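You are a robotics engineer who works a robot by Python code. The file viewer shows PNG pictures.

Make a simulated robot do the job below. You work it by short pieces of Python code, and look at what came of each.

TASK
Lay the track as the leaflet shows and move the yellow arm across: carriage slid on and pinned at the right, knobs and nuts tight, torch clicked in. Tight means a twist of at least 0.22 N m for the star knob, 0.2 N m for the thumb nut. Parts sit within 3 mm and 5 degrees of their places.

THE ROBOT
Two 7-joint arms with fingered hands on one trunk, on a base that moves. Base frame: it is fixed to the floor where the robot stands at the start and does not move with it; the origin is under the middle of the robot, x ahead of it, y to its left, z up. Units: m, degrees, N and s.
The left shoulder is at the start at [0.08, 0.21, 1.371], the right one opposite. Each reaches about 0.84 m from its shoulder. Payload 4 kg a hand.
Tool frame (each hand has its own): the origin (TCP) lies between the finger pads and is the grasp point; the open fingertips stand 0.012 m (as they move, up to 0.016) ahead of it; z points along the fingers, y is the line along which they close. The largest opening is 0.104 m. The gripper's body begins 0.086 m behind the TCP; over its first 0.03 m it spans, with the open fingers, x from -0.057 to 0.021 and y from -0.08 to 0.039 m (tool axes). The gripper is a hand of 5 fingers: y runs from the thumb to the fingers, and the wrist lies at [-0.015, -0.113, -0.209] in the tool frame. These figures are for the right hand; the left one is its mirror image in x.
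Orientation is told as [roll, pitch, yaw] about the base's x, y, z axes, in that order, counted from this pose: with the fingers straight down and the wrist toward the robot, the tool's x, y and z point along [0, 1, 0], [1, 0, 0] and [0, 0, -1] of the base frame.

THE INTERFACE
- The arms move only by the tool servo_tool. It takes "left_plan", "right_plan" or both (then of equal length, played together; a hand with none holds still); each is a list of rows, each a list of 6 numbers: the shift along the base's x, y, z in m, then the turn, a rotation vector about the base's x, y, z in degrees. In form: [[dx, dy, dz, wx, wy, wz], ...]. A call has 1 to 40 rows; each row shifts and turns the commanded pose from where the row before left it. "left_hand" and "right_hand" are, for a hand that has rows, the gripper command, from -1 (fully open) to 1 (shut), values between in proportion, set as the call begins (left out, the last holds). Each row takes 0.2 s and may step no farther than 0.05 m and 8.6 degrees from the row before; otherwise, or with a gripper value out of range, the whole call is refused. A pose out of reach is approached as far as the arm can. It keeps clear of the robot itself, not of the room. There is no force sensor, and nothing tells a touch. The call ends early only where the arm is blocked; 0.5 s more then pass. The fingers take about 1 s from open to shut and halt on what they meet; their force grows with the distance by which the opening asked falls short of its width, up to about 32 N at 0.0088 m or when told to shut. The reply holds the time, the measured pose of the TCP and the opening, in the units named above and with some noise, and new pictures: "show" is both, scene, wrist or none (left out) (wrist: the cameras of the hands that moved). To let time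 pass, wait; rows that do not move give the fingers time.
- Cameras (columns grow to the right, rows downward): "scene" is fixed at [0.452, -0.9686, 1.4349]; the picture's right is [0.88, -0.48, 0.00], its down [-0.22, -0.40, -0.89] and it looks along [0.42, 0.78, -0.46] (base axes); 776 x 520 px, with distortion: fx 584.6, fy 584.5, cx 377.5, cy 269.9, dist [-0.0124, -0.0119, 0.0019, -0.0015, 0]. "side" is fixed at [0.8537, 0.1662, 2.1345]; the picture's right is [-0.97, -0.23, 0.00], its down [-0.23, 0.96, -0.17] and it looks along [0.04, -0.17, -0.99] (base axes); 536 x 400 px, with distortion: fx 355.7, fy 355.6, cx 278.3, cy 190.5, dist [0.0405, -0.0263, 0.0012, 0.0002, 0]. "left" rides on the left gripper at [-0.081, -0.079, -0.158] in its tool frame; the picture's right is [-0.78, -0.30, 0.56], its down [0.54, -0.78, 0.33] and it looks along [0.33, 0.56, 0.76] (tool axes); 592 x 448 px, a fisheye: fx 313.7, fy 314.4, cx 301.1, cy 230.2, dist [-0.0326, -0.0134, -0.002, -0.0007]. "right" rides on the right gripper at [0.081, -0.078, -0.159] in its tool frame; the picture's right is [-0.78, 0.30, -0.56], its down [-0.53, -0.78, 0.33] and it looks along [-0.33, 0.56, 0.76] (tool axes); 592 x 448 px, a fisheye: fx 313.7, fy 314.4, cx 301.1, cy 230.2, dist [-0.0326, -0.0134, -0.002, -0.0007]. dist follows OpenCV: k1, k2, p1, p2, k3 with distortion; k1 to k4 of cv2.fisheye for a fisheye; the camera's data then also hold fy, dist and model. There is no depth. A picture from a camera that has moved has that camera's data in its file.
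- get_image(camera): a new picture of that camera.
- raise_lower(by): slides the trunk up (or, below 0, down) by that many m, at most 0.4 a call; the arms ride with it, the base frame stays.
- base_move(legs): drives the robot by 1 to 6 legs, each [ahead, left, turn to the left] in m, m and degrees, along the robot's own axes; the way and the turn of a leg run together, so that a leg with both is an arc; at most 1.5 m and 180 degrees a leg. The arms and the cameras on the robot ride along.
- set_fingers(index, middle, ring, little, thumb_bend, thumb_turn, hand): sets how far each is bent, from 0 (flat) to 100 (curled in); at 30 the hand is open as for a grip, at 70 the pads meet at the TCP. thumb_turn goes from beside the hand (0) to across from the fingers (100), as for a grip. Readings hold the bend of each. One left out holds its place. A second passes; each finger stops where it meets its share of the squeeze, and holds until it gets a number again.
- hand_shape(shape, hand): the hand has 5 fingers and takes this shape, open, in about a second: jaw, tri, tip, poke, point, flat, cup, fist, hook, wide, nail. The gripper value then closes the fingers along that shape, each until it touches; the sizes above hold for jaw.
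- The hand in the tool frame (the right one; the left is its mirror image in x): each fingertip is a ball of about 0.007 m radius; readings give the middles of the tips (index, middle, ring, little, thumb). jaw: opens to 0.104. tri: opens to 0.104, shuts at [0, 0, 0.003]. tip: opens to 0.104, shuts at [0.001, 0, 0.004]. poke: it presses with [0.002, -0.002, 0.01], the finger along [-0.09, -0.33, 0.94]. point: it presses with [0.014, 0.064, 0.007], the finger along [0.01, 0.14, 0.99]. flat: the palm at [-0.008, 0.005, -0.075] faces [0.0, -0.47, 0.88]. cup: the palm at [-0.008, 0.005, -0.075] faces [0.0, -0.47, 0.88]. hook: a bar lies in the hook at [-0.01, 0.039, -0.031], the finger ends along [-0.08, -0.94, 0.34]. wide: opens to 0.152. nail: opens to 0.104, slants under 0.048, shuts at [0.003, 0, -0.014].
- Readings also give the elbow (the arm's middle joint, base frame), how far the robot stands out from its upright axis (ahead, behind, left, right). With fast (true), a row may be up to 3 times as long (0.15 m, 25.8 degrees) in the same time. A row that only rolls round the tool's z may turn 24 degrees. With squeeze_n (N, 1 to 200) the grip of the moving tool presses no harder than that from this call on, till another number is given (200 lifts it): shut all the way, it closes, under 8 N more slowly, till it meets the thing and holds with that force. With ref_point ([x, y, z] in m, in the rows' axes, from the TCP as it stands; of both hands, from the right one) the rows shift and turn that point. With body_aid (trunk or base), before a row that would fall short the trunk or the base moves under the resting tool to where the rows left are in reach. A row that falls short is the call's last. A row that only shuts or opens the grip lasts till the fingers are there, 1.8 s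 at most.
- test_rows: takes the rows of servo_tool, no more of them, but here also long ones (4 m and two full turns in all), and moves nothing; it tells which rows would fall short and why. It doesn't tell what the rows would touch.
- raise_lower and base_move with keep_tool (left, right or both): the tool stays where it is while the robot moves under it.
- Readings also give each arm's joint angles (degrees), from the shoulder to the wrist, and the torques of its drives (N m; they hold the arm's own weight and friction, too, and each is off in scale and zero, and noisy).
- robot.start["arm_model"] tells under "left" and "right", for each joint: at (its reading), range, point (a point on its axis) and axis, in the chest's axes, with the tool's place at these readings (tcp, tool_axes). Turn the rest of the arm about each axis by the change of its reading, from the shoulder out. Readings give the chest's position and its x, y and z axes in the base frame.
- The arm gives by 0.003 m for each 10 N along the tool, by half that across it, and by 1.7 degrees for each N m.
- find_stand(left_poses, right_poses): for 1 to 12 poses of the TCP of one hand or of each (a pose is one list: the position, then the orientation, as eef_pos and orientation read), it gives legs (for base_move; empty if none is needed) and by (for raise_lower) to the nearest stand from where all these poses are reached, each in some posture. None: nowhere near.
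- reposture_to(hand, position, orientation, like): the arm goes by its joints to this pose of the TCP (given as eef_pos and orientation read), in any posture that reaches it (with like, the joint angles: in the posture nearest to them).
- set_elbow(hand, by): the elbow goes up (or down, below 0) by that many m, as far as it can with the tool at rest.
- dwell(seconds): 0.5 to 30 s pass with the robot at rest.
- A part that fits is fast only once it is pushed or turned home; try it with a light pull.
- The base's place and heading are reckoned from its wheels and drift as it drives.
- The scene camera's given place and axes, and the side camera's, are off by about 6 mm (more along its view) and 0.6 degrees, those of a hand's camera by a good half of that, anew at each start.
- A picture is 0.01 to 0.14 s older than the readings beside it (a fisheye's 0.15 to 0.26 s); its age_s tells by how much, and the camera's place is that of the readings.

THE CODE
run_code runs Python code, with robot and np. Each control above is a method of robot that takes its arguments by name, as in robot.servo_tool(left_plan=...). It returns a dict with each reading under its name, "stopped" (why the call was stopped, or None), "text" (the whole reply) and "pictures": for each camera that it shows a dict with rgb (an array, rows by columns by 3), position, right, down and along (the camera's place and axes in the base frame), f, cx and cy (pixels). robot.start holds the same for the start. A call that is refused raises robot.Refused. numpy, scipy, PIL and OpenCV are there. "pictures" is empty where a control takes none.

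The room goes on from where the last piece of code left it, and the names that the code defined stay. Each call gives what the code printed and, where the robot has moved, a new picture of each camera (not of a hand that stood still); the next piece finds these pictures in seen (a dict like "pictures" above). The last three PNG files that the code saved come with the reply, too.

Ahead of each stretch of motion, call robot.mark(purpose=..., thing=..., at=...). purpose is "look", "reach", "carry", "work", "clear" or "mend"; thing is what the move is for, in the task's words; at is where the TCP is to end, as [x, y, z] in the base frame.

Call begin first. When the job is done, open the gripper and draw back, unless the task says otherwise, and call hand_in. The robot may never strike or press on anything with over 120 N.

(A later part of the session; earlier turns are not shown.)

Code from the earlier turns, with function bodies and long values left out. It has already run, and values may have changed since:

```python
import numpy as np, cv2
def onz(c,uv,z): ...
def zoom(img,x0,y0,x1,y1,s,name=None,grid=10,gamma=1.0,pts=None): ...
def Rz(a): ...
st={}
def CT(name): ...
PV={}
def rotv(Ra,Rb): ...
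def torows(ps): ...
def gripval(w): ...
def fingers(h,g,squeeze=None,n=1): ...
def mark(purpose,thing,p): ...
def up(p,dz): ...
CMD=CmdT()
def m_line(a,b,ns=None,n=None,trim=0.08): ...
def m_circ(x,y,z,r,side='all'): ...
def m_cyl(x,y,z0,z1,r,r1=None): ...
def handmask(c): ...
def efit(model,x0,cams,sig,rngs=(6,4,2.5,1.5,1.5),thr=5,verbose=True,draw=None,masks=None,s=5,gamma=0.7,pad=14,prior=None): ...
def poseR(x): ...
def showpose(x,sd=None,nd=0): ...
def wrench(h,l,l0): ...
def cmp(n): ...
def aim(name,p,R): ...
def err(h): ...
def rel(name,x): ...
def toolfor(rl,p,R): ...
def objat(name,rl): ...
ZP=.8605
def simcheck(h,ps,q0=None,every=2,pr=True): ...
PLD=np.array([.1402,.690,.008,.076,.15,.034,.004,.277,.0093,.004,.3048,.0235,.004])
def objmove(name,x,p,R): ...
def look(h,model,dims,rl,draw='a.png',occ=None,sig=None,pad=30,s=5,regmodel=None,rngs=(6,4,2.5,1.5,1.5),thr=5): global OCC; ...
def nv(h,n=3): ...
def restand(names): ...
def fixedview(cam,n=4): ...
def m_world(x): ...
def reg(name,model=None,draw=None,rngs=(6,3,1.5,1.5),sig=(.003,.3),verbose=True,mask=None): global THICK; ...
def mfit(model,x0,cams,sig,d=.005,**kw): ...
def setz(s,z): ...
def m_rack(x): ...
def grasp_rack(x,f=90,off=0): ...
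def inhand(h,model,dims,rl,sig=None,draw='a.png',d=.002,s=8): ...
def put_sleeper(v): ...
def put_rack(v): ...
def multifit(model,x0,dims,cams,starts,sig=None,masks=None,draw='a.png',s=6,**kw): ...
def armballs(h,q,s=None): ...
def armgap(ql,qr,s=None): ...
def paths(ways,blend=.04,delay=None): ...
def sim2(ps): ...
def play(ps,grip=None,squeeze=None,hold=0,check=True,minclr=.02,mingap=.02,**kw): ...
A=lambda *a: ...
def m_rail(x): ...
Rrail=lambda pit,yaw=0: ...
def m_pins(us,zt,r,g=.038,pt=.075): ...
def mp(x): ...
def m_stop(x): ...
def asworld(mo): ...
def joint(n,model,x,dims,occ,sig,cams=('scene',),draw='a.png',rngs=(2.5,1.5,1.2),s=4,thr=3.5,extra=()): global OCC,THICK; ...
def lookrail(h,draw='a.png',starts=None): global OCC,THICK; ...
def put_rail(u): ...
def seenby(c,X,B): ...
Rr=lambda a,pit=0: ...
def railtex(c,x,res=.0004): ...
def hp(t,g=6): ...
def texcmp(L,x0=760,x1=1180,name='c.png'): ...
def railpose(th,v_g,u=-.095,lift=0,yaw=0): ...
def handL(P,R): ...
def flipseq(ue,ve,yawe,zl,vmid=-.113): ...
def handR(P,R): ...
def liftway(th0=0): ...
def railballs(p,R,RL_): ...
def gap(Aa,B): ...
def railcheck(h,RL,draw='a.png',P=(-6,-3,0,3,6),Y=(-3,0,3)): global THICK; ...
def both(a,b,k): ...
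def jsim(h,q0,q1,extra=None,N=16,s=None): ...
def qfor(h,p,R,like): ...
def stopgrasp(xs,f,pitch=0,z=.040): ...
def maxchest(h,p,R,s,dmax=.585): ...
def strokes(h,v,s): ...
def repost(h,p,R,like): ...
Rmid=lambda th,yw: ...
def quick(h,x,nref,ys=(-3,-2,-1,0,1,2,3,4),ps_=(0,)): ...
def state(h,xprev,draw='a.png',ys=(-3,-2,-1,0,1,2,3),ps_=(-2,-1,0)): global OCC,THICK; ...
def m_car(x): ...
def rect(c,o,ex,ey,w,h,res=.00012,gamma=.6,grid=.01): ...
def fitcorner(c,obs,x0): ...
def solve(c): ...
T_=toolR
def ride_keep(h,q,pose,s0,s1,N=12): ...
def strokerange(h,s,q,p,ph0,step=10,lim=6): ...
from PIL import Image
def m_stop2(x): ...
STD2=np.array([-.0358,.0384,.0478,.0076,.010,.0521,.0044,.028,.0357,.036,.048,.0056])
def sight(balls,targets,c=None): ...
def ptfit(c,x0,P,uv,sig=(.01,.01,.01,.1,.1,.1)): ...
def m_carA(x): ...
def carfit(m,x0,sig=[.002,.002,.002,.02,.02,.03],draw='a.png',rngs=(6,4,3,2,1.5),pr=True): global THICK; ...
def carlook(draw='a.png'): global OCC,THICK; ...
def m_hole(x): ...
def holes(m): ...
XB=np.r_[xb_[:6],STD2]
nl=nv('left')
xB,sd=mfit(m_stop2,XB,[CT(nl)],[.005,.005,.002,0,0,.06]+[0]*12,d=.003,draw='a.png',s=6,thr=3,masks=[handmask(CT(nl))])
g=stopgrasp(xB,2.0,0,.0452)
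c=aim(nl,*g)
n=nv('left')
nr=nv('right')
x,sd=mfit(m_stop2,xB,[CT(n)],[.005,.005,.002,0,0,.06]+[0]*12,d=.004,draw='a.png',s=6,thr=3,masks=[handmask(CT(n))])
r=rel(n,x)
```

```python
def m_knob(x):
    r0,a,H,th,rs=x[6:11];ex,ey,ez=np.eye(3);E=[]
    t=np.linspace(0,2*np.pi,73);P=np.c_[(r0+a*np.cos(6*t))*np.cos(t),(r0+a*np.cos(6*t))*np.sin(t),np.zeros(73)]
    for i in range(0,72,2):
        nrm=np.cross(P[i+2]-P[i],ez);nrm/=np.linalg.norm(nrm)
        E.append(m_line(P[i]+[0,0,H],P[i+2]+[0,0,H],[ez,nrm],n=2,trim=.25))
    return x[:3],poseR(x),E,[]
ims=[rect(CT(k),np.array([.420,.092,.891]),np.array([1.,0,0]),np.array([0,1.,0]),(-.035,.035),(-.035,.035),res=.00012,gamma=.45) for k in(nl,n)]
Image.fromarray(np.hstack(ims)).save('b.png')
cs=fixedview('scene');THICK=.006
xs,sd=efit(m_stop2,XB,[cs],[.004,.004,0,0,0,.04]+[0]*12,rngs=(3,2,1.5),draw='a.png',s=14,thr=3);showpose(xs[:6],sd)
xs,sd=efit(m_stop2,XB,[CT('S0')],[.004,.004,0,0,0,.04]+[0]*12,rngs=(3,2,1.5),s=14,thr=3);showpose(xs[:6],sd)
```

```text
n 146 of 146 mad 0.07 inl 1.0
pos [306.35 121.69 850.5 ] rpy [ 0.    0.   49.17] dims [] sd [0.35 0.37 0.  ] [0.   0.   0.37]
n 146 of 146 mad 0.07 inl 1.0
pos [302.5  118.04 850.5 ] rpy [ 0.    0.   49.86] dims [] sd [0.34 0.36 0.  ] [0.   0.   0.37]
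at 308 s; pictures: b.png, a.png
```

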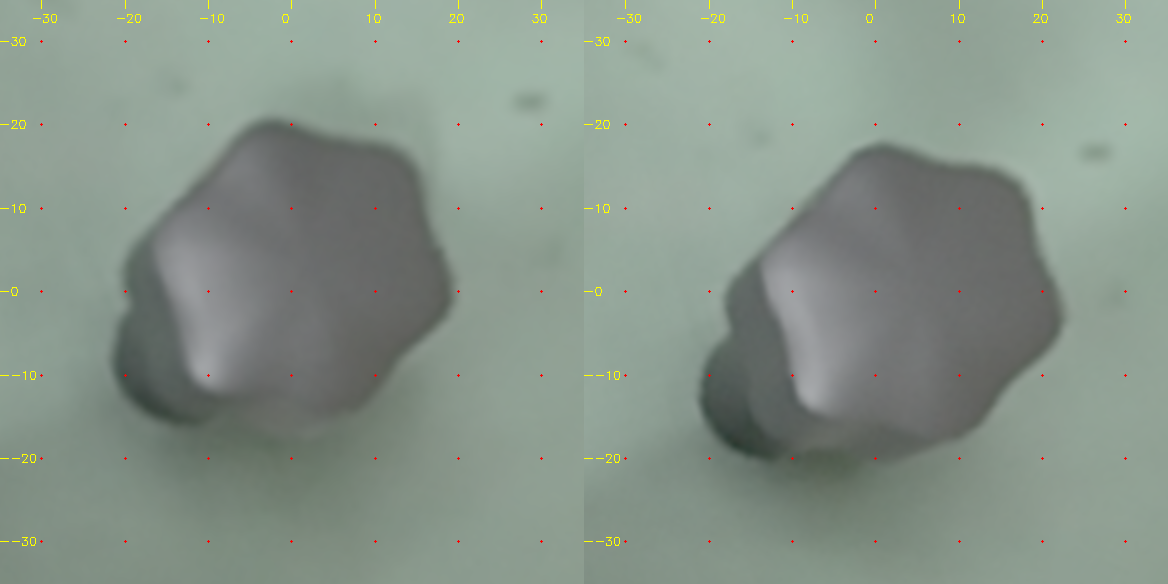

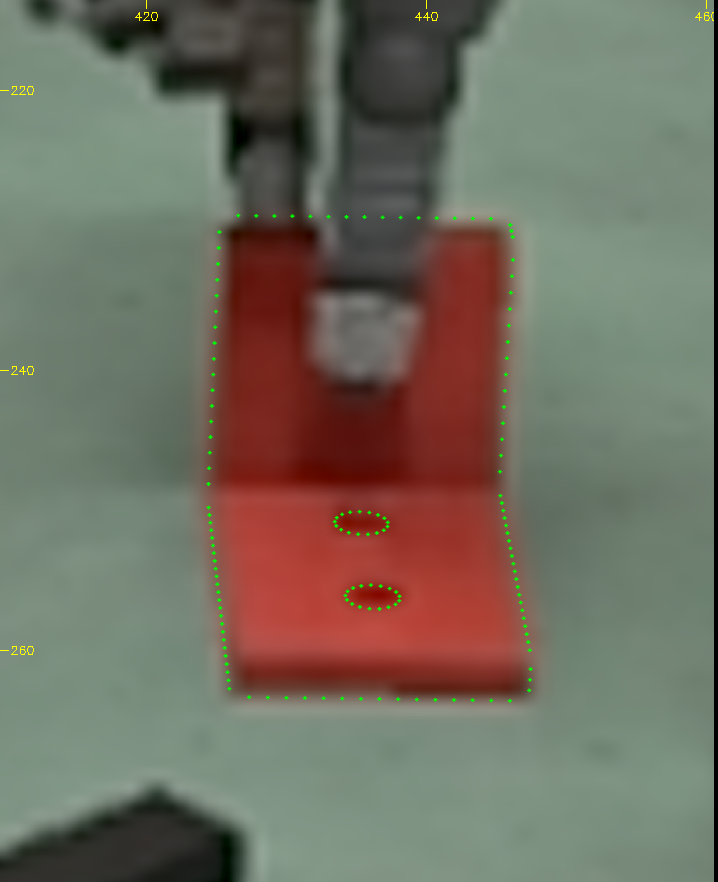

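```python
g=stopgrasp(x,2.0,0,.0452);c=aim(n,*g);print(c[0]-CMD['left'][0])
mark('reach','left end stop',c[0])
play(paths({'left':[(c[0],c[1],.02)]}),hold=0,check=False)
fingers('left',1,14,1)
n=nv('left');THICK=.006
x,sd=mfit(m_stop2,x,[CT(n)],[.003]*3+[.03,.03,.04]+[0]*12,d=.002,draw='a.png',s=6,thr=3,masks=[handmask(CT(n))]);showpose(x[:6],sd);rlB=rel(n,x);print(rlB[0]*1000)
pL,RL_=CMD['left']
hv=toolfor(rlB,np.array([0,.291,.8935]),Rz(-np.pi/2));print(hv[0])
for via in[None,(.12,.30),(.10,.22)]:
    way=[(up(pL,.04),RL_,.1)]+([(np.array([via[0],via[1],.955]),T_(-45),.2)] if via else [])+[(up(hv[0],.015),hv[1],.2),(hv[0],hv[1],.06)]
    ps=paths({'left':way});rows=simcheck('left',ps['left'])
    r=robot.test_rows(left_plan=torows(ps['left']));print(r['text'][:400])
```

```text
[ 0.0047  0.0022 -0.0004]
left t 308.6 p [330.  150.8 896.3] err mm [ 1.5 -0.7  2.7] deg [ 0.54 -0.14  0.66] w 0.0331 elbow [-0.05  0.1   1.12] q [15.8, 32.5, -26.5, 53.6, -20.0, -65.4, 66.8] cz 1.3823
left t 309.9 p [329.8 150.6 896.2] err mm [ 1.2 -0.9  2.6] deg [ 0.54 -0.14  0.66] w 0.0132 elbow [-0.06  0.1   1.12] q [15.7, 32.5, -26.5, 53.6, -20.0, -65.4, 66.8] cz 1.3823
[67.0, 66.0, 96.0, 97.0, 63.0, 100.0] [[-0.0087, 0.0109, 0.0039], [0.0096, 0.0123, 0.0042], [0.0254, -0.0066, -0.057], [0.0355, -0.0077, -0.0631], [-0.0001, -0.0172, 0.0027]]
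n 131 of 140 mad 0.16 inl 0.92
pos [306.96 118.94 849.7 ] rpy [ 0.37  0.67 49.48] dims [] sd [0.11 0.14 0.36] [0.26 0.38 0.21]
[  0.6277 -38.1213  45.9646]
[0.0012 0.2534 0.9399]
 sim: min clr 0.042 at row 0 elbow [-0.05  0.1   1.12] | min margin 0 at 19 [  97.   30.  -60.   79.   58. -115. -117.] | max err 0.0001 | end [  97.   29.  -61.   78.   58. -114. -119.] [-0.23  0.19  1.12]
every row is in reach
left fingertips at the last pose, as now bent (base frame): [[0.819, 0.077, 0.938], [0.836, 0.081, 0.938], [0.848, 0.104, 0.998], [0.858, 0.107, 1.004], [0.821, 0.107, 0.938]]
 sim: min clr 0.042 at row 0 elbow [-0.05  0.1   1.12] | min margin 0 at 17 [  82.   26.  -36.   76.   50. -115. -112.] | max err 0.0001 | end [  97.   29.  -61.   78.   58. -114. -119.] [-0.23  0.19  1.12]
every row is in reach
left fingertips at the last pose, as now bent (base frame): [[0.819, 0.077, 0.938], [0.837, 0.081, 0.937], [0.848, 0.104, 0.998], [0.859, 0.107, 1.004], [0.822, 0.107, 0.938]]
 sim: min clr 0.042 at row 0 elbow [-0.05  0.1   1.12] | min margin 0 at 19 [  97.   30.  -60.   79.   58. -115. -117.] | max err 0.0001 | end [  97.   29.  -61.   78.   58. -114. -119.] [-0.23  0.19  1.12]
every row is in reach
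left fingertips at the last pose, as now bent (base frame): [[0.819, 0.077, 0.938], [0.837, 0.081, 0.938], [0.848, 0.104, 0.998], [0.858, 0.107, 1.004], [0.821, 0.107, 0.938]]
at 310 s; pictures: scene, left, side, a.png
```

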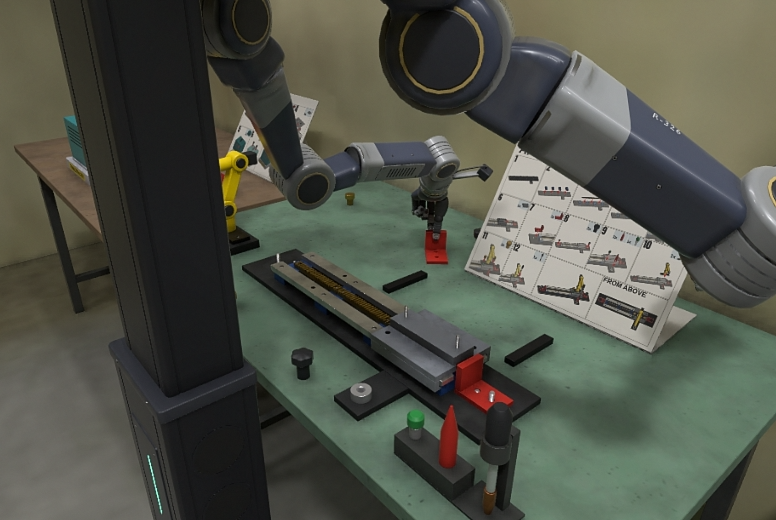

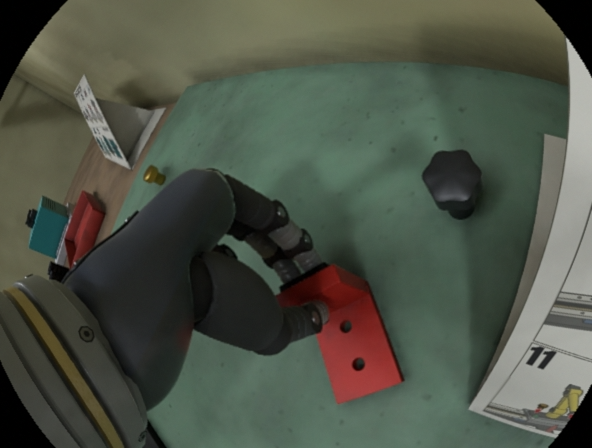

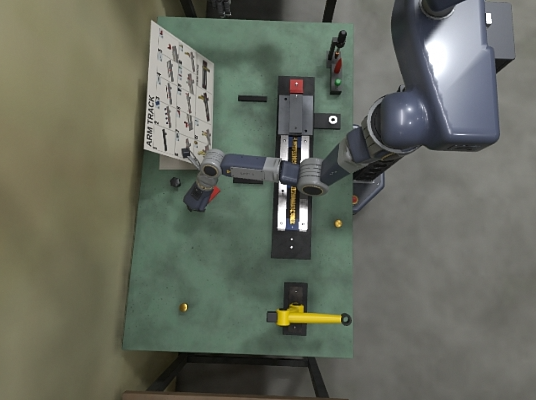

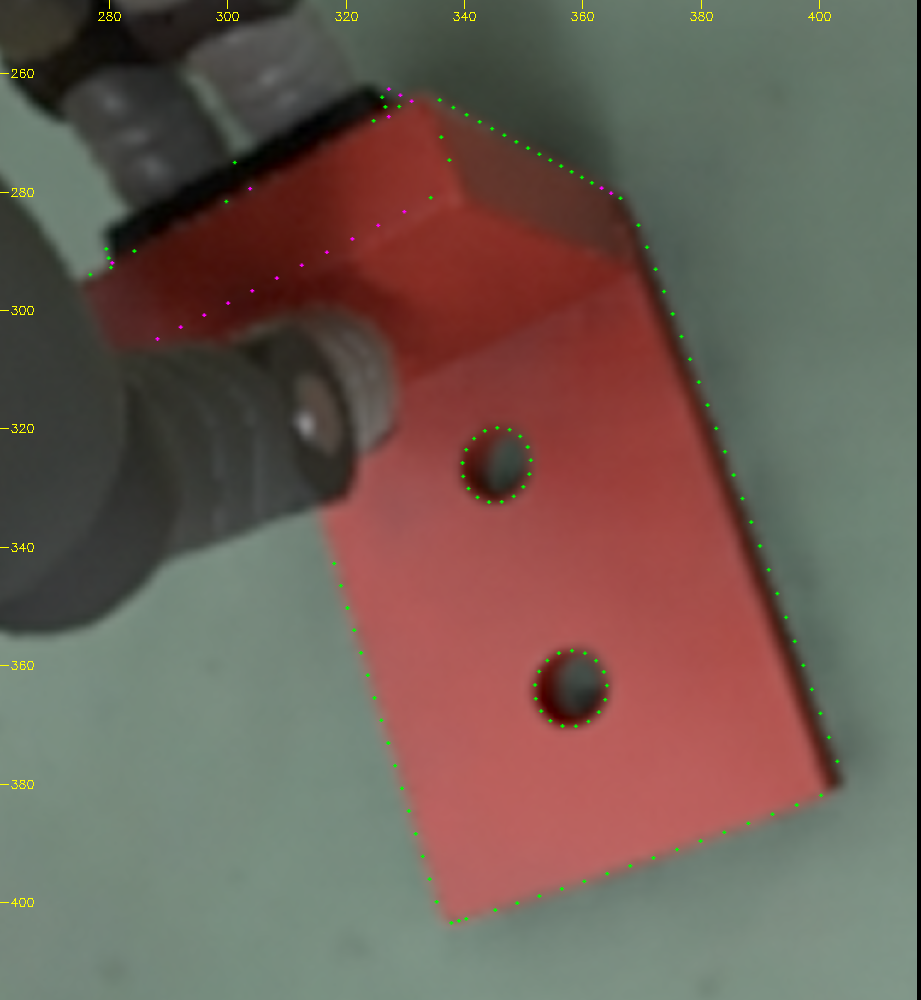

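```python
hv=(hv[0]+[-.001,0,-.002],hv[1])
mark('carry','left end stop',hv[0])
ps=paths({'left':[(up(pL,.06),RL_,.12),(np.array([.14,.27,.96]),T_(-40),.22),(up(hv[0],.018),hv[1],.15),(hv[0],hv[1],.05)]})
play(ps,hold=3)
THICK=.006
n,x=look('left',m_stop2,STD2,rlB,thr=3.5,s=6)
```

```text
sim: min clr 0.042 at row 0 elbow [-0.05  0.1   1.12] | min margin 0 at 18 [  80.   25.  -34.   78.   49. -115. -110.] | max err 0.0001 | end [  97.   29.  -60.   77.   57. -114. -119.] [-0.23  0.19  1.12]
 rows 23 arm gap 0.27 at 22 (np.int64(0), np.int64(0)) end 0.27
left t 315.2 p [  2.9 251.9 939.4] err mm [ 2.6 -1.6  1.5] deg [-0.2  -0.31  0.52] w 0.012 elbow [-0.22  0.18  1.11] q [97.7, 28.2, -59.7, 78.1, 56.9, -114.1, -118.9] cz 1.3827
n 1024 of 1140 mad 0.21 inl 0.76
L140 [  0.1 252.4 939.6] cmd [ 0.1  1.1 -1.7] [ 0.16  0.76 -0.4 ] cam [ 3.9 -1.6  0.8] [-0.1   0.37  0.24] read [ 2.7 -0.5 -0.2] [-0.05  0.46  0.12]
n 166 of 176 mad 0.14 inl 0.9
pos [ -0.7  289.62 893.42] rpy [  0.71  -2.62 -90.95] dims [] sd [0.14 0.1  0.36] [0.2  0.28 0.16]
 slip mm [ 0.   0.2 -0.3] deg [-2.5 -0.2  1.3] torq [0.02, 7.72, 2.25, 4.41, 0.71, -0.4, -0.08]
at 315 s; pictures: scene, left, side, a.png
```

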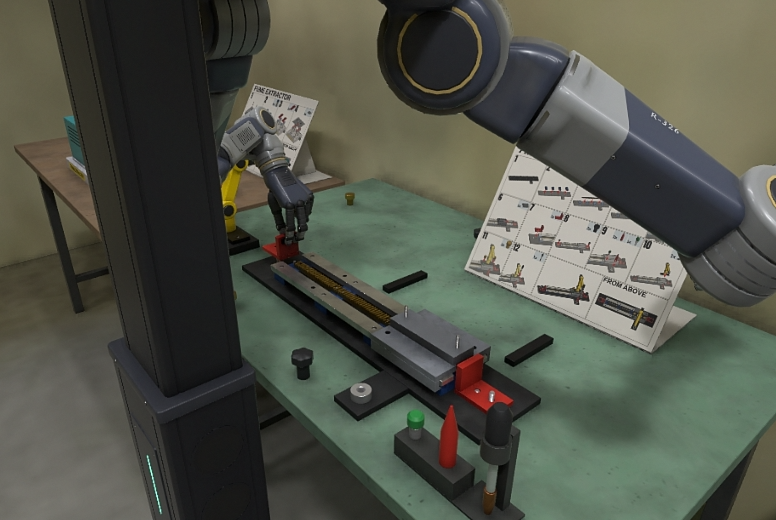

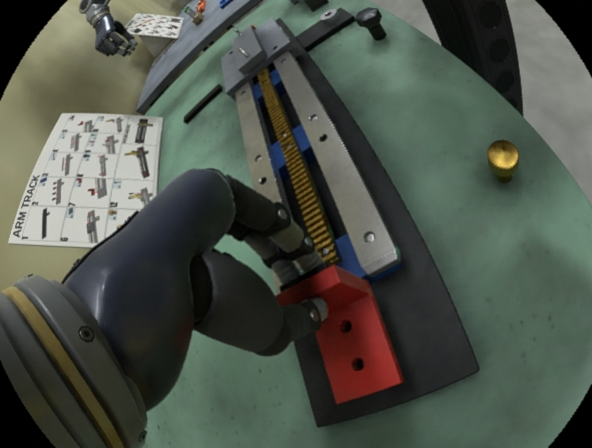

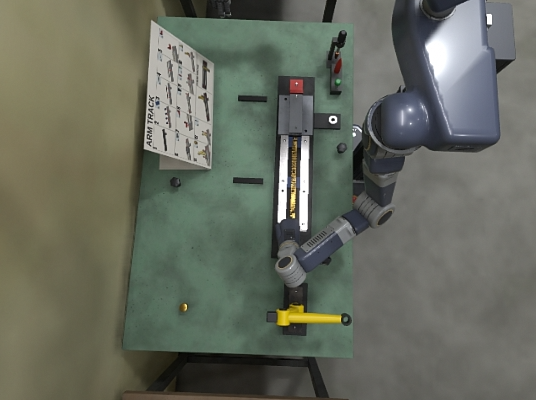

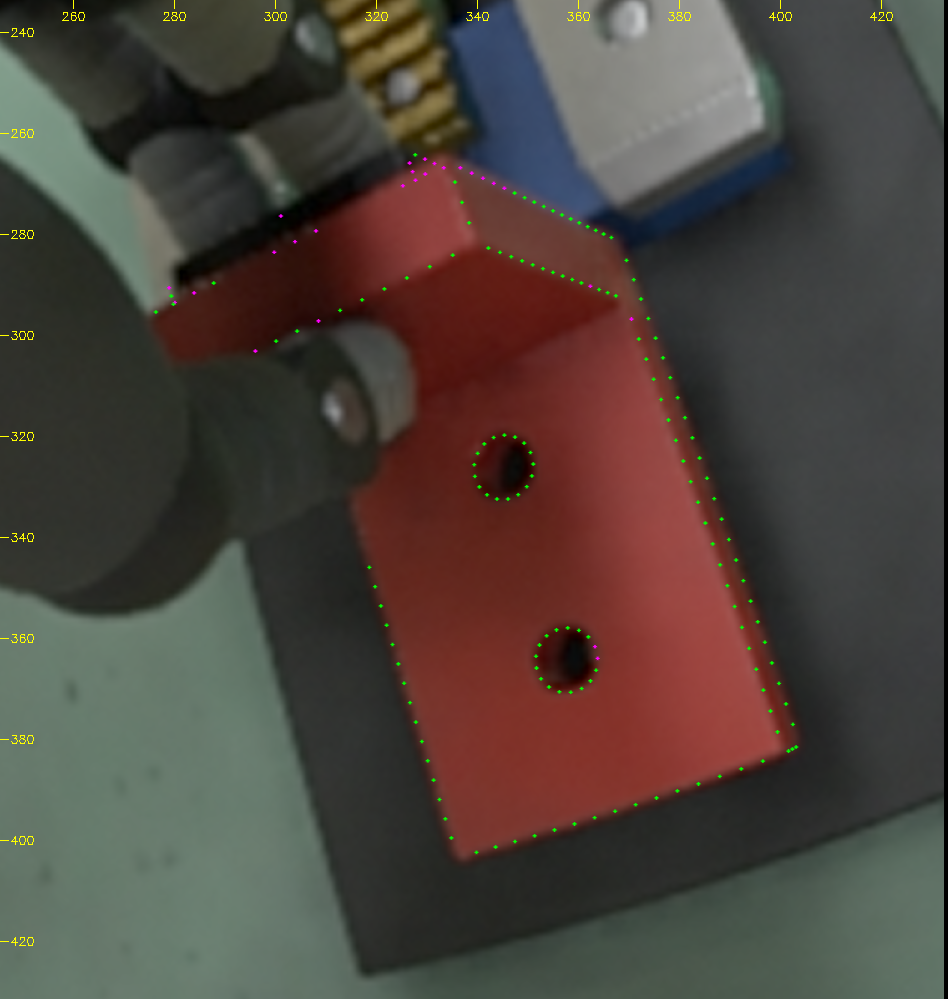

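```python
x=joint(n,m_stop2,x,STD2,None,[.002]*3+[.03]*3,s=4,draw='b.png');rlB=rel(n,x)
c1=objmove(n,x,np.array([0,.2911,.888]),Rz(-np.pi/2));c2=(up(c1[0],-.010),c1[1])
ps=paths({'left':[(c1[0],c1[1],.02),(c2[0],c2[1],.025),(up(c2[0],-.018),c2[1],.025)]},blend=.003);simcheck('left',ps['left']);print(robot.test_rows(left_plan=torows(ps['left']))['text'][:100])
```

```text
n 2467 of 2779 mad 0.16 inl 0.89
 adj [[0.16, 2.07, 0.13, -0.06, 0.04, -0.01], [1.98, -0.2, -2.34, 0.07, -0.0, 0.09]]
pos [ -0.67 291.51 893.39] rpy [  0.57  -2.47 -90.95] dims [] sd [0.13 0.29 0.27] [0.2  0.25 0.16]
 sim: min clr 0.094 at row 8 elbow [-0.22  0.18  1.11] | min margin 2 at 0 [  98.   28.  -60.   78.   56. -113. -119.] | max err 0.0 | end [  98.   26.  -62.   75.   52. -108. -121.] [-0.22  0.18  1.11]
every row is in reach
left fingertips at the last pose, as now bent (base frame): [[0.82, 0.076, 0.9
at 315 s; pictures: scene, side, b.png
```

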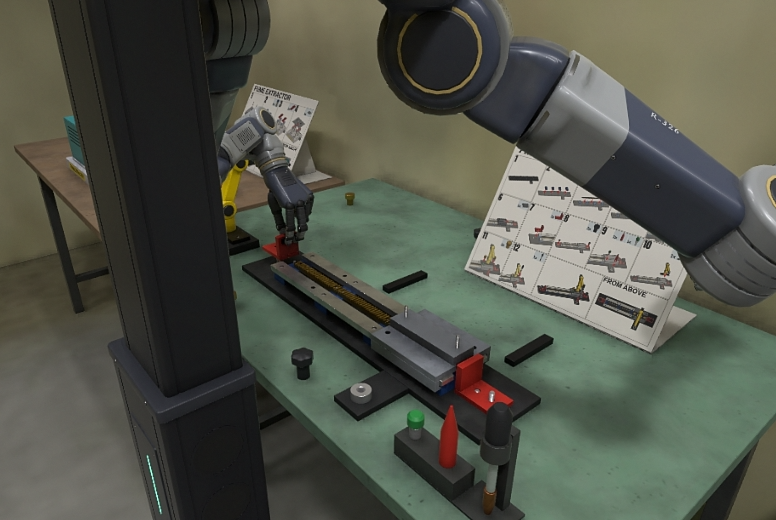

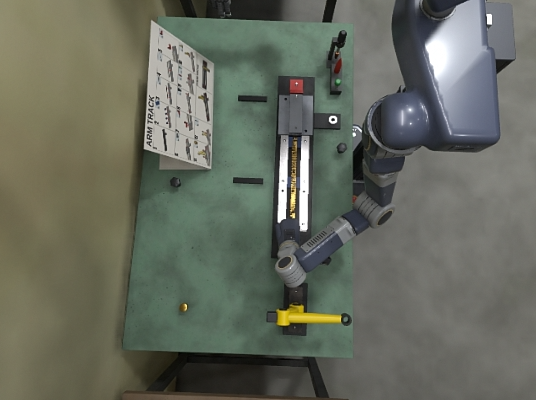

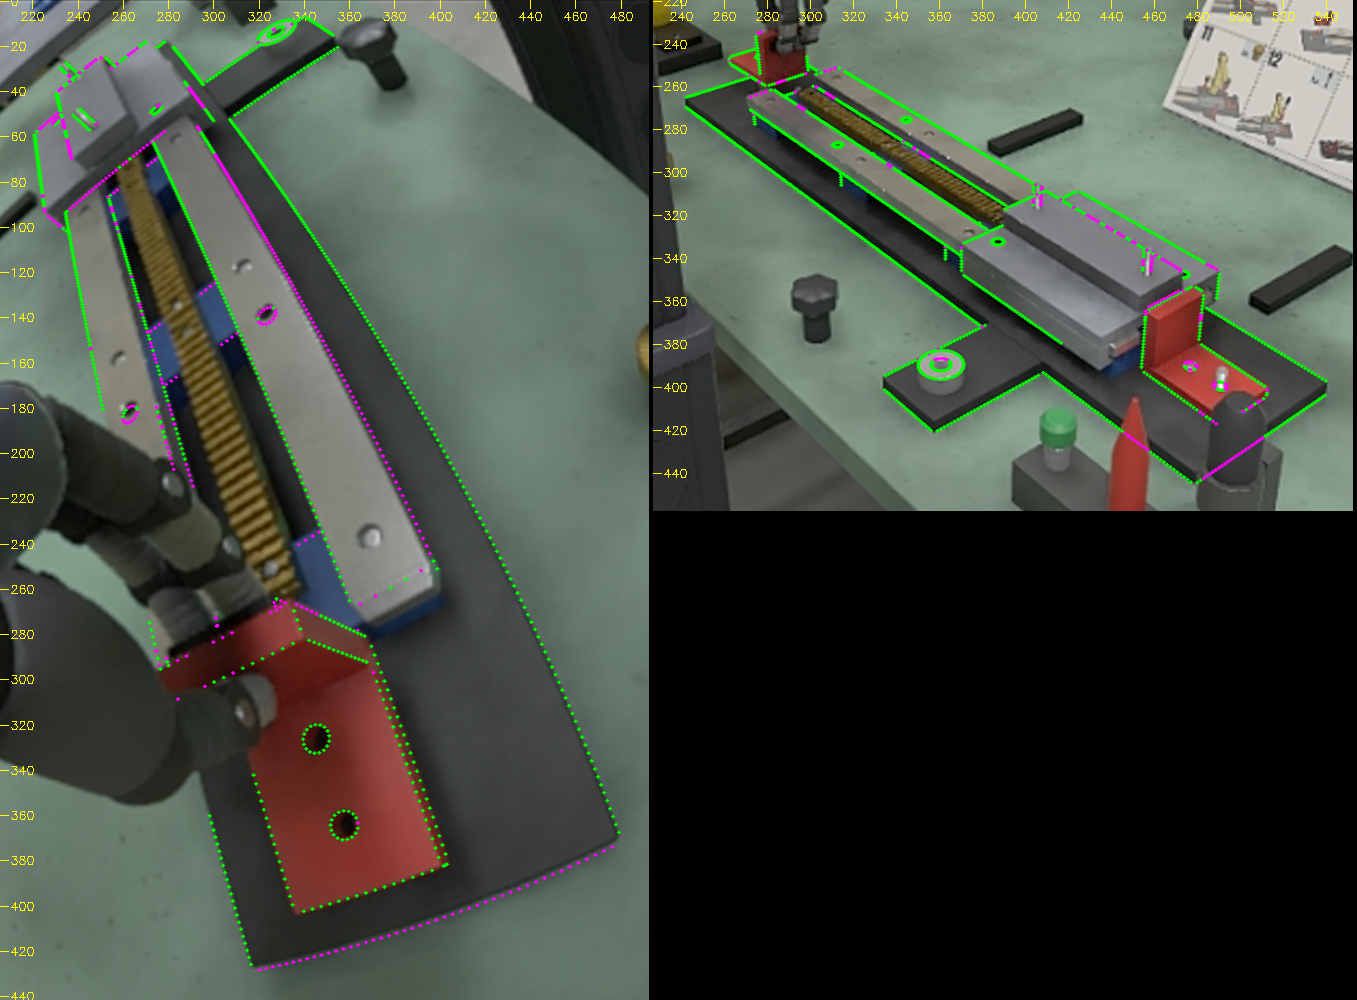

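```python
e=m_line([0,0,0],[1,0,0],[np.array([0,0,1.])]);print(type(e),[ (np.shape(a),) for a in e] if not isinstance(e,dict) else e.keys());e=m_circ(0,0,0,.004)[0];print([np.shape(a) for a in e])
w=m_world(np.r_[0,0,ZP,0,0,0,PLD]);print(len(w),len(w[2]),w[0])
```

```text
<class 'tuple'> [((),), ((3,),), ((3,),), ((1, 3),), ((),), ((),)]
[(), (3,), (), ()]
5 118 [0.     0.     0.8605]
at 315 s; pictures: none, as the robot has not moved
```

```python
print(m_line([0,0,0],[1,0,0],[np.array([0,0,1.])]),m_circ(0,0,0,.004),m_cyl(0,0,0,.01,.003));print(w[2][0],w[2][-1],w[2][40],w[4][0][:2] if len(w[4]) else None,len(w[4]),len(w[3]))
print(set(e[0] for e in w[2]))
```

```text
('L', array([0., 0., 0.]), array([1., 0., 0.]), [array([0., 0., 1.])], None, 0.08) [('C', array([0., 0., 0.]), 0.004, 'all')] [('S', array([0., 0., 0.]), 0, 0.01, 0.003, 0.003)]
('L', array([-0.0701, -0.345 ,  0.    ]), array([ 0.0701, -0.345 ,  0.    ]), [array([0., 0., 1.]), array([-0., -1., -0.])], None, 0.08) ('L', array([ 0.0222, -0.0974,  0.0447]), array([ 0.0236, -0.2434,  0.0447]), [array([1.    , 0.0096, 0.    ])], None, 0.08) ('L', array([-0.046 , -0.095 ,  0.0227]), array([-0.046 , -0.055 ,  0.0227]), [array([0., 0., 1.]), array([-1.,  0.,  0.])], None, 0.08) None 0 16
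{'C', 'L', 'S'}
at 315 s; pictures: none, as the robot has not moved
```

```python
def nearworld(cen,rad):
    cen=np.array(cen[:2])
    def mod(x):
        w=list(m_world(x));E=[]
        for e in w[2]:
            if e[0]=='L':
                t=np.linspace(0,1,41);P=e[1]+t[:,None]*(e[2]-e[1]);k=np.where(np.linalg.norm(P[:,:2]-cen,axis=1)<rad)[0]
                if len(k)==41: E.append(e)
                elif len(k)>2: E.append(('L',P[k[0]],P[k[-1]],e[3],e[4],e[5]))
            elif np.linalg.norm(e[1][:2]-cen)<rad: E.append(e)
        w[2]=E;return tuple(w)
    return mod
mo=m_stop2(x);OCC=[(mo[0],mo[1],[np.array(b)+np.tile([-.002,.002],3) for b in mo[3]])]
PV[n][1]-=.002
reg(n,nearworld((0,.29),.26),draw='b.png',rngs=(4,2.5,1.5,1.5),sig=(.002,.25));THICK=.006
x,sd=efit(m_stop2,np.r_[objat(n,rlB),STD2],[CT(n)],[.002]*3+[.03]*3+[0]*12,rngs=(2,1.5),thr=3.5);showpose(x[:6],sd)
```

```text
n 346 of 431 mad 0.16 inl 0.81
L140 [ -0.  252.5 939.6] cmd [ 0.3  1.  -1.7] [ 0.43  0.9  -0.36] cam [ 4.  -1.7  0.8] [0.17 0.52 0.28] read [ 2.9 -0.6 -0.2] [0.23 0.6  0.16]
n 137 of 138 mad 0.15 inl 0.85
pos [ -0.89 289.6  893.55] rpy [  0.73  -1.9  -90.67] dims [] sd [0.15 0.11 0.35] [0.23 0.44 0.22]
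at 315 s; pictures: b.png
```

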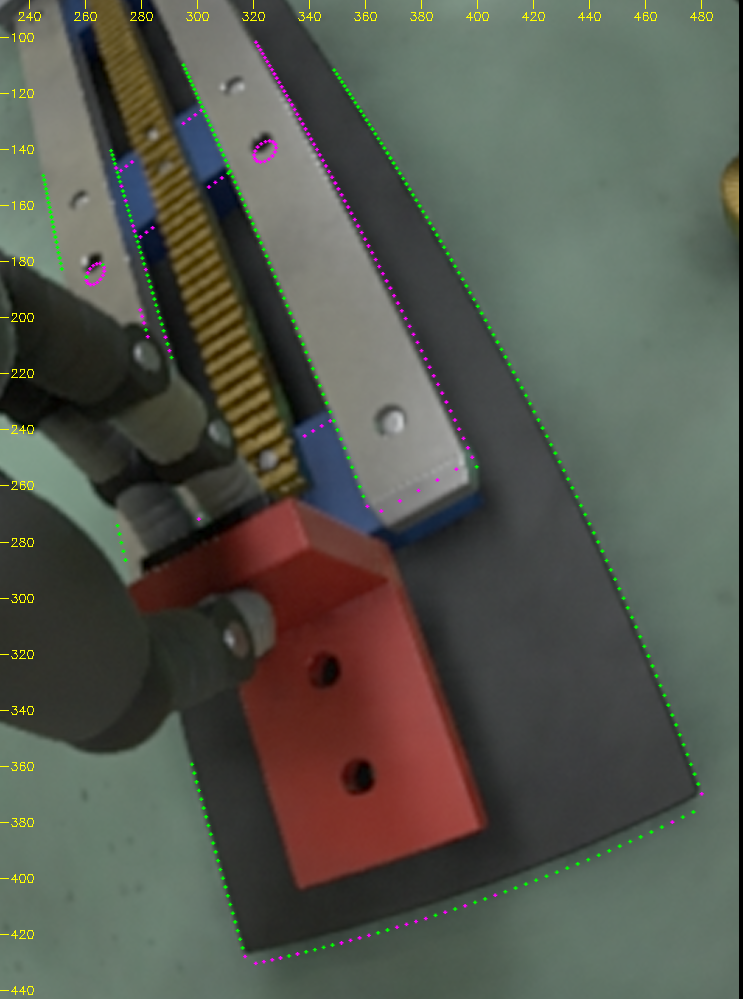

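```python
PV[n][1]+=.0035;x=objat(n,rlB);mo=m_stop2(np.r_[x,STD2]);OCC=[(mo[0],mo[1],[np.array(b)+np.tile([-.002,.002],3) for b in mo[3]])]
reg(n,nearworld((0,.29),.26),draw='b.png',rngs=(2.5,1.5,1.5),sig=(.002,.25));THICK=.006
x,sd=efit(m_stop2,np.r_[objat(n,rlB),STD2],[CT(n)],[.002]*3+[.03]*3+[0]*12,rngs=(2,1.5),thr=3.5);showpose(x[:6],sd)
x=joint(n,m_stop2,x,STD2,None,[.002]*3+[.03]*3,s=4,draw='a.png',rngs=(1.5,1.2));rlB=rel(n,x)
```

```text
n 398 of 432 mad 0.13 inl 0.81
L140 [ -0.  255.8 939.4] cmd [ 0.3 -2.3 -1.4] [ 0.34  0.93 -0.4 ] cam [ 4.  -4.9  1.1] [0.09 0.55 0.24] read [ 2.9 -3.9  0. ] [0.14 0.63 0.13]
n 137 of 138 mad 0.15 inl 0.85
pos [ -0.9  292.94 893.36] rpy [  0.76  -1.81 -90.63] dims [] sd [0.15 0.11 0.35] [0.23 0.44 0.22]
n 2550 of 2782 mad 0.16 inl 0.89
 adj [[0.89, -0.11, 0.44, 0.03, 0.21, -0.03], [2.12, -0.47, -2.37, 0.09, 0.0, 0.1]]
pos [ -0.58 293.   892.97] rpy [  0.48  -0.85 -90.38] dims [] sd [0.12 0.13 0.24] [0.22 0.29 0.17]
at 315 s; pictures: b.png, a.png
```

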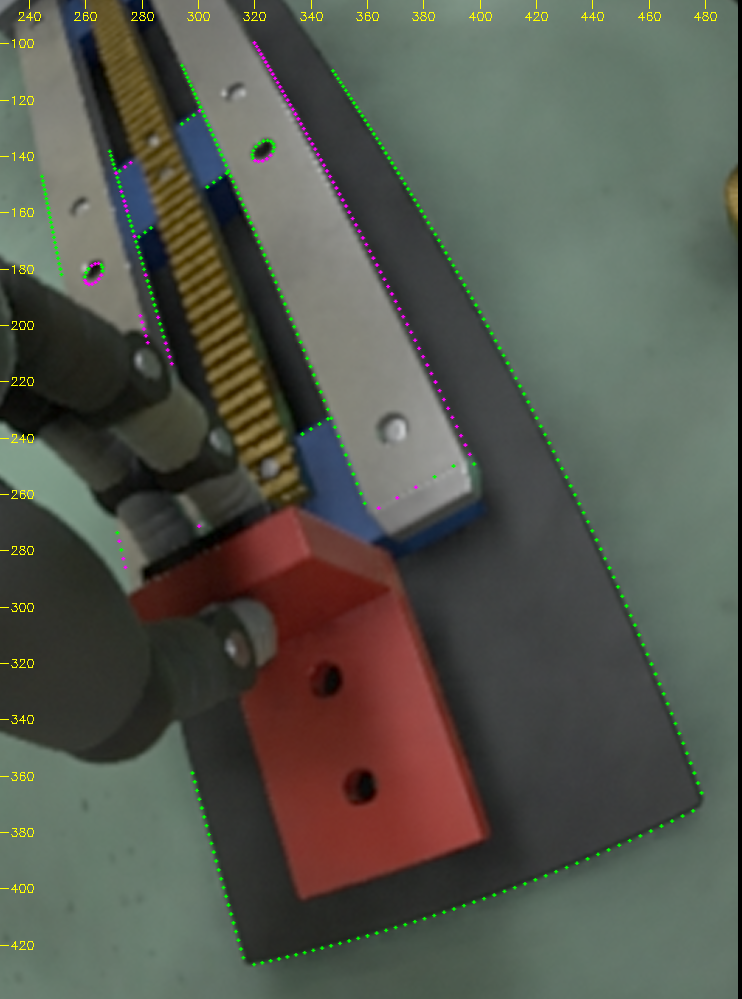

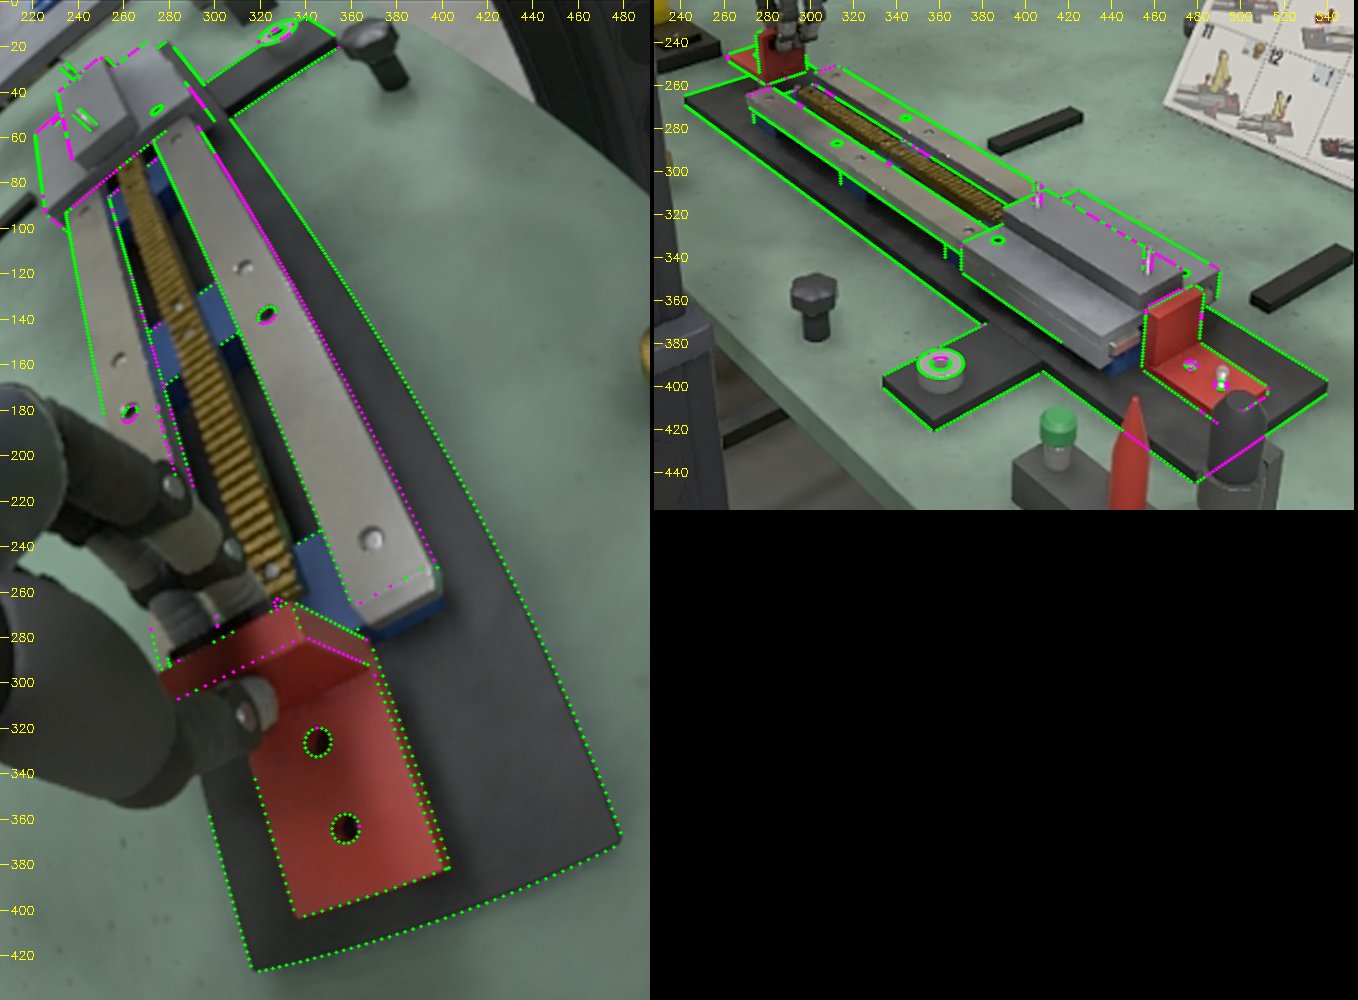

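```python
def reg2(name,model=None,draw=None,dvs=(-6,-3,0,3,6),dus=(0,),sig=(.003,.3)):
    pv0=PV.get(name,np.zeros(6)).copy();best=None
    for dv in dvs:
        for du in dus:
            PV[name]=pv0+np.r_[du/1000,dv/1000,0,0,0,0]
            try: reg(name,model,rngs=(5,3,1.5,1.2),sig=sig,verbose=False)
            except Exception as e: continue
            if best is None or LASTINL>best[0]: best=(LASTINL,PV[name].copy(),dv)
    PV[name]=best[1];reg(name,model,draw=draw,rngs=(1.5,1.2),sig=(.002,.2))
def look2(h,model,dims,rl,cen=None,rad=.3,sig=None,thick=.006,draw='a.png',d=.002,s=6,occ=None):
    global OCC,THICK
    n=nv(h);THICK=thick;sg=(sig or [.002]*3+[.03]*3)+[0]*len(dims);mk=[handmask(CT(n))]
    x,sd=efit(model,np.r_[objat(n,rl),dims],[CT(n)],sg,rngs=(5,3,2,1.5),thr=3.5,masks=mk,verbose=False);r=rel(n,x)
    mo=model(x);OCC=[(mo[0],mo[1],[np.array(b)+np.tile([-.002,.002],3) for b in (occ or mo[3])])]
    reg2(n,nearworld(x[:2] if cen is None else cen,rad),draw='b.png');THICK=thick
    x,sd=efit(model,np.r_[objat(n,r),dims],[CT(n)],sg,rngs=(2,1.5),thr=3.5,masks=[handmask(CT(n))],draw=draw,s=s);showpose(x[:6],sd);r=rel(n,x)
    print(' slip mm',((r[0]-rl[0])*1000).round(1),'deg',np.degrees(rotv(rl[1],r[1])).round(1),'torq',st[h+'_joint torques']);return n,x
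xm=x.copy();xm[:6]=np.r_[-.0007,.2930,.8931,np.radians([.6,-1.2,-90.5])]
c1=objmove(n,xm,np.array([-.0001,.2913,.888]),Rz(-np.pi/2));c2=(up(c1[0],-.010),c1[1])
mark('carry','left end stop',c2[0]);L0=dict(st)
play(paths({'left':[(c1[0],c1[1],.02),(c2[0],c2[1],.025)]},blend=.003),hold=2,check=False)
n,x=look2('left',m_stop2,STD2,rlB);print(wrench('left',st,L0)[0])
```

```text
left t 316.5 p [  3.  249.4 925. ] err mm [ 1.4 -1.4  3. ] deg [-0.13 -0.34  0.52] w 0.012 elbow [-0.22  0.18  1.11] q [97.9, 26.8, -60.8, 77.2, 54.2, -111.6, -119.4] cz 1.3827
n 409 of 494 mad 0.11 inl 0.9
L141 [  1.4 252.8 924.1] cmd [ 0.3 -2.  -2.1] [ 0.31  0.9  -0.37] cam [ 3.4 -3.5 -0. ] [0.02 0.57 0.18] read [ 1.7 -3.4  0.9] [0.18 0.56 0.15]
n 130 of 139 mad 0.12 inl 0.92
pos [ -0.27 291.01 878.88] rpy [  0.2    0.02 -90.01] dims [] sd [0.14 0.1  0.33] [0.23 0.37 0.2 ]
 slip mm [-0.1  0.  -0.4] deg [-0.3  0.1  0.1] torq [0.22, 7.02, 2.3, 4.68, 0.68, -0.46, -0.04]
[ 2.9063  2.9253 -0.6662]
at 317 s; pictures: scene, left, side, b.png, a.png
```

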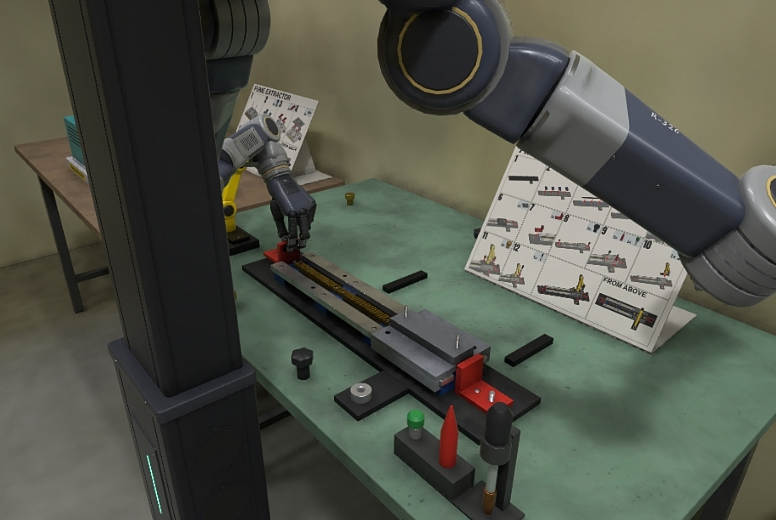

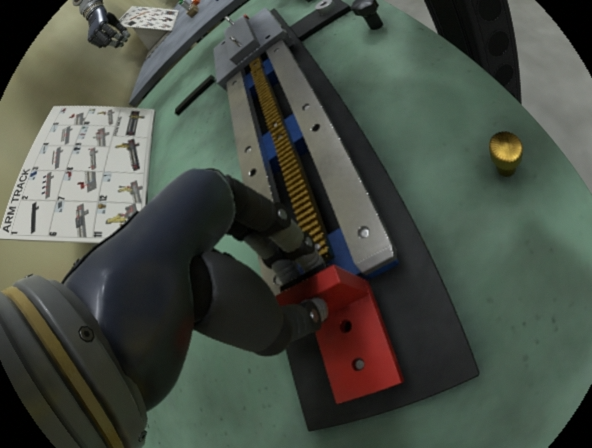

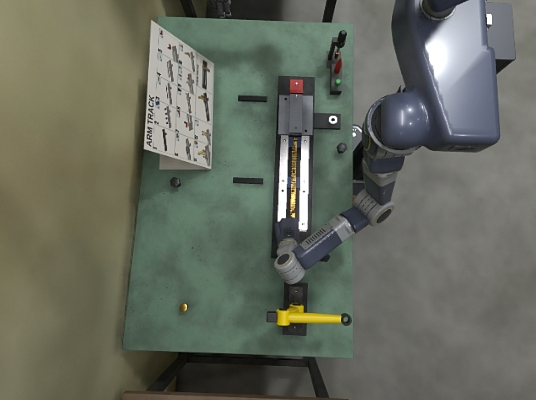

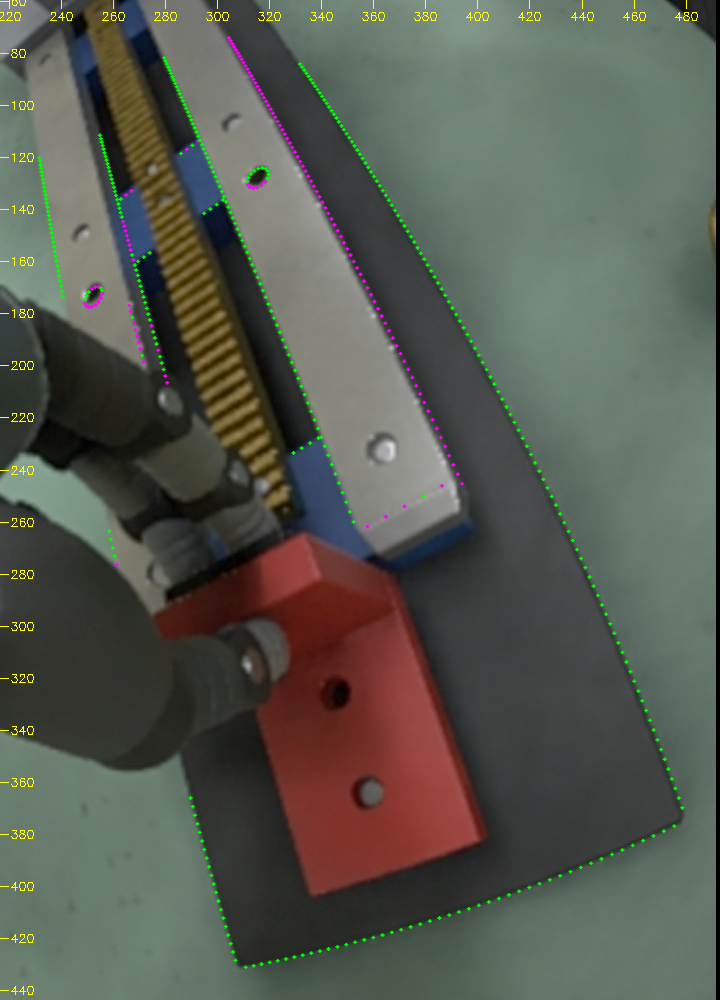

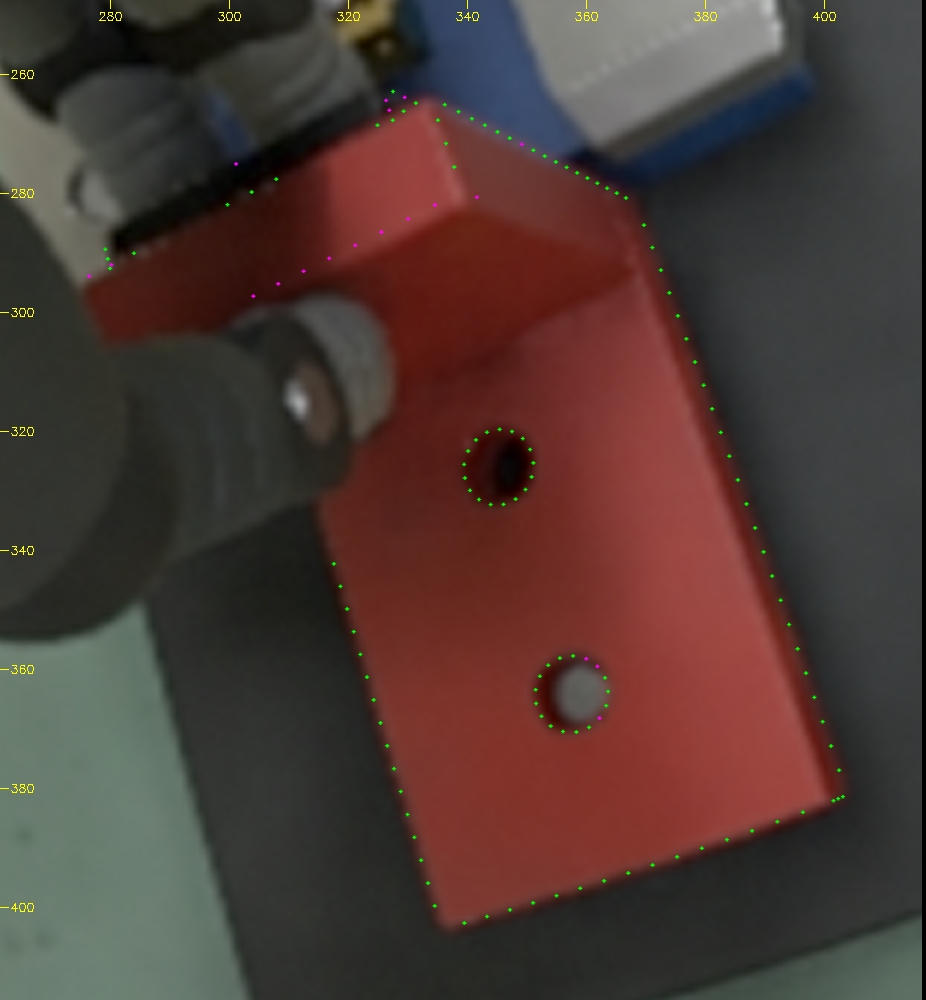

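```python
rlB=rel(n,x);pL,RL_=CMD['left'];L0=dict(st)
tg=pL+[.0001,0,ZP-x[2]+.0002]
mark('carry','left end stop',tg)
play(paths({'left':[(tg,RL_,.025)]}),hold=2,check=False)
n,x=look2('left',m_stop2,STD2,rlB);print(wrench('left',st,L0)[0])
```

```text
left t 317.8 p [  3.4 248.7 907.2] err mm [ 1.7 -2.1  3.4] deg [-0.12 -0.44  0.62] w 0.0119 elbow [-0.23  0.17  1.11] q [97.7, 26.2, -61.2, 74.5, 53.1, -109.2, -121.5] cz 1.3832
n 416 of 507 mad 0.13 inl 0.92
L142 [  1.  252.7 907.3] cmd [ 0.8 -1.9 -3.5] [ 0.31  0.93 -0.43] cam [ 2.3 -3.6 -0. ] [0.22 0.48 0.15] read [ 2.4 -3.9 -0.1] [0.19 0.49 0.2 ]
n 130 of 137 mad 0.23 inl 0.81
pos [ -0.01 290.87 862.44] rpy [  0.68  -0.37 -90.11] dims [] sd [0.17 0.12 0.39] [0.27 0.44 0.23]
 slip mm [ 0.7  0.  -0.4] deg [-0.4  0.4  0.2] torq [0.42, 6.06, 1.49, 3.59, 0.28, -0.19, -0.1]
[1.3528 1.4962 5.3022]
at 318 s; pictures: scene, left, side, b.png, a.png
```

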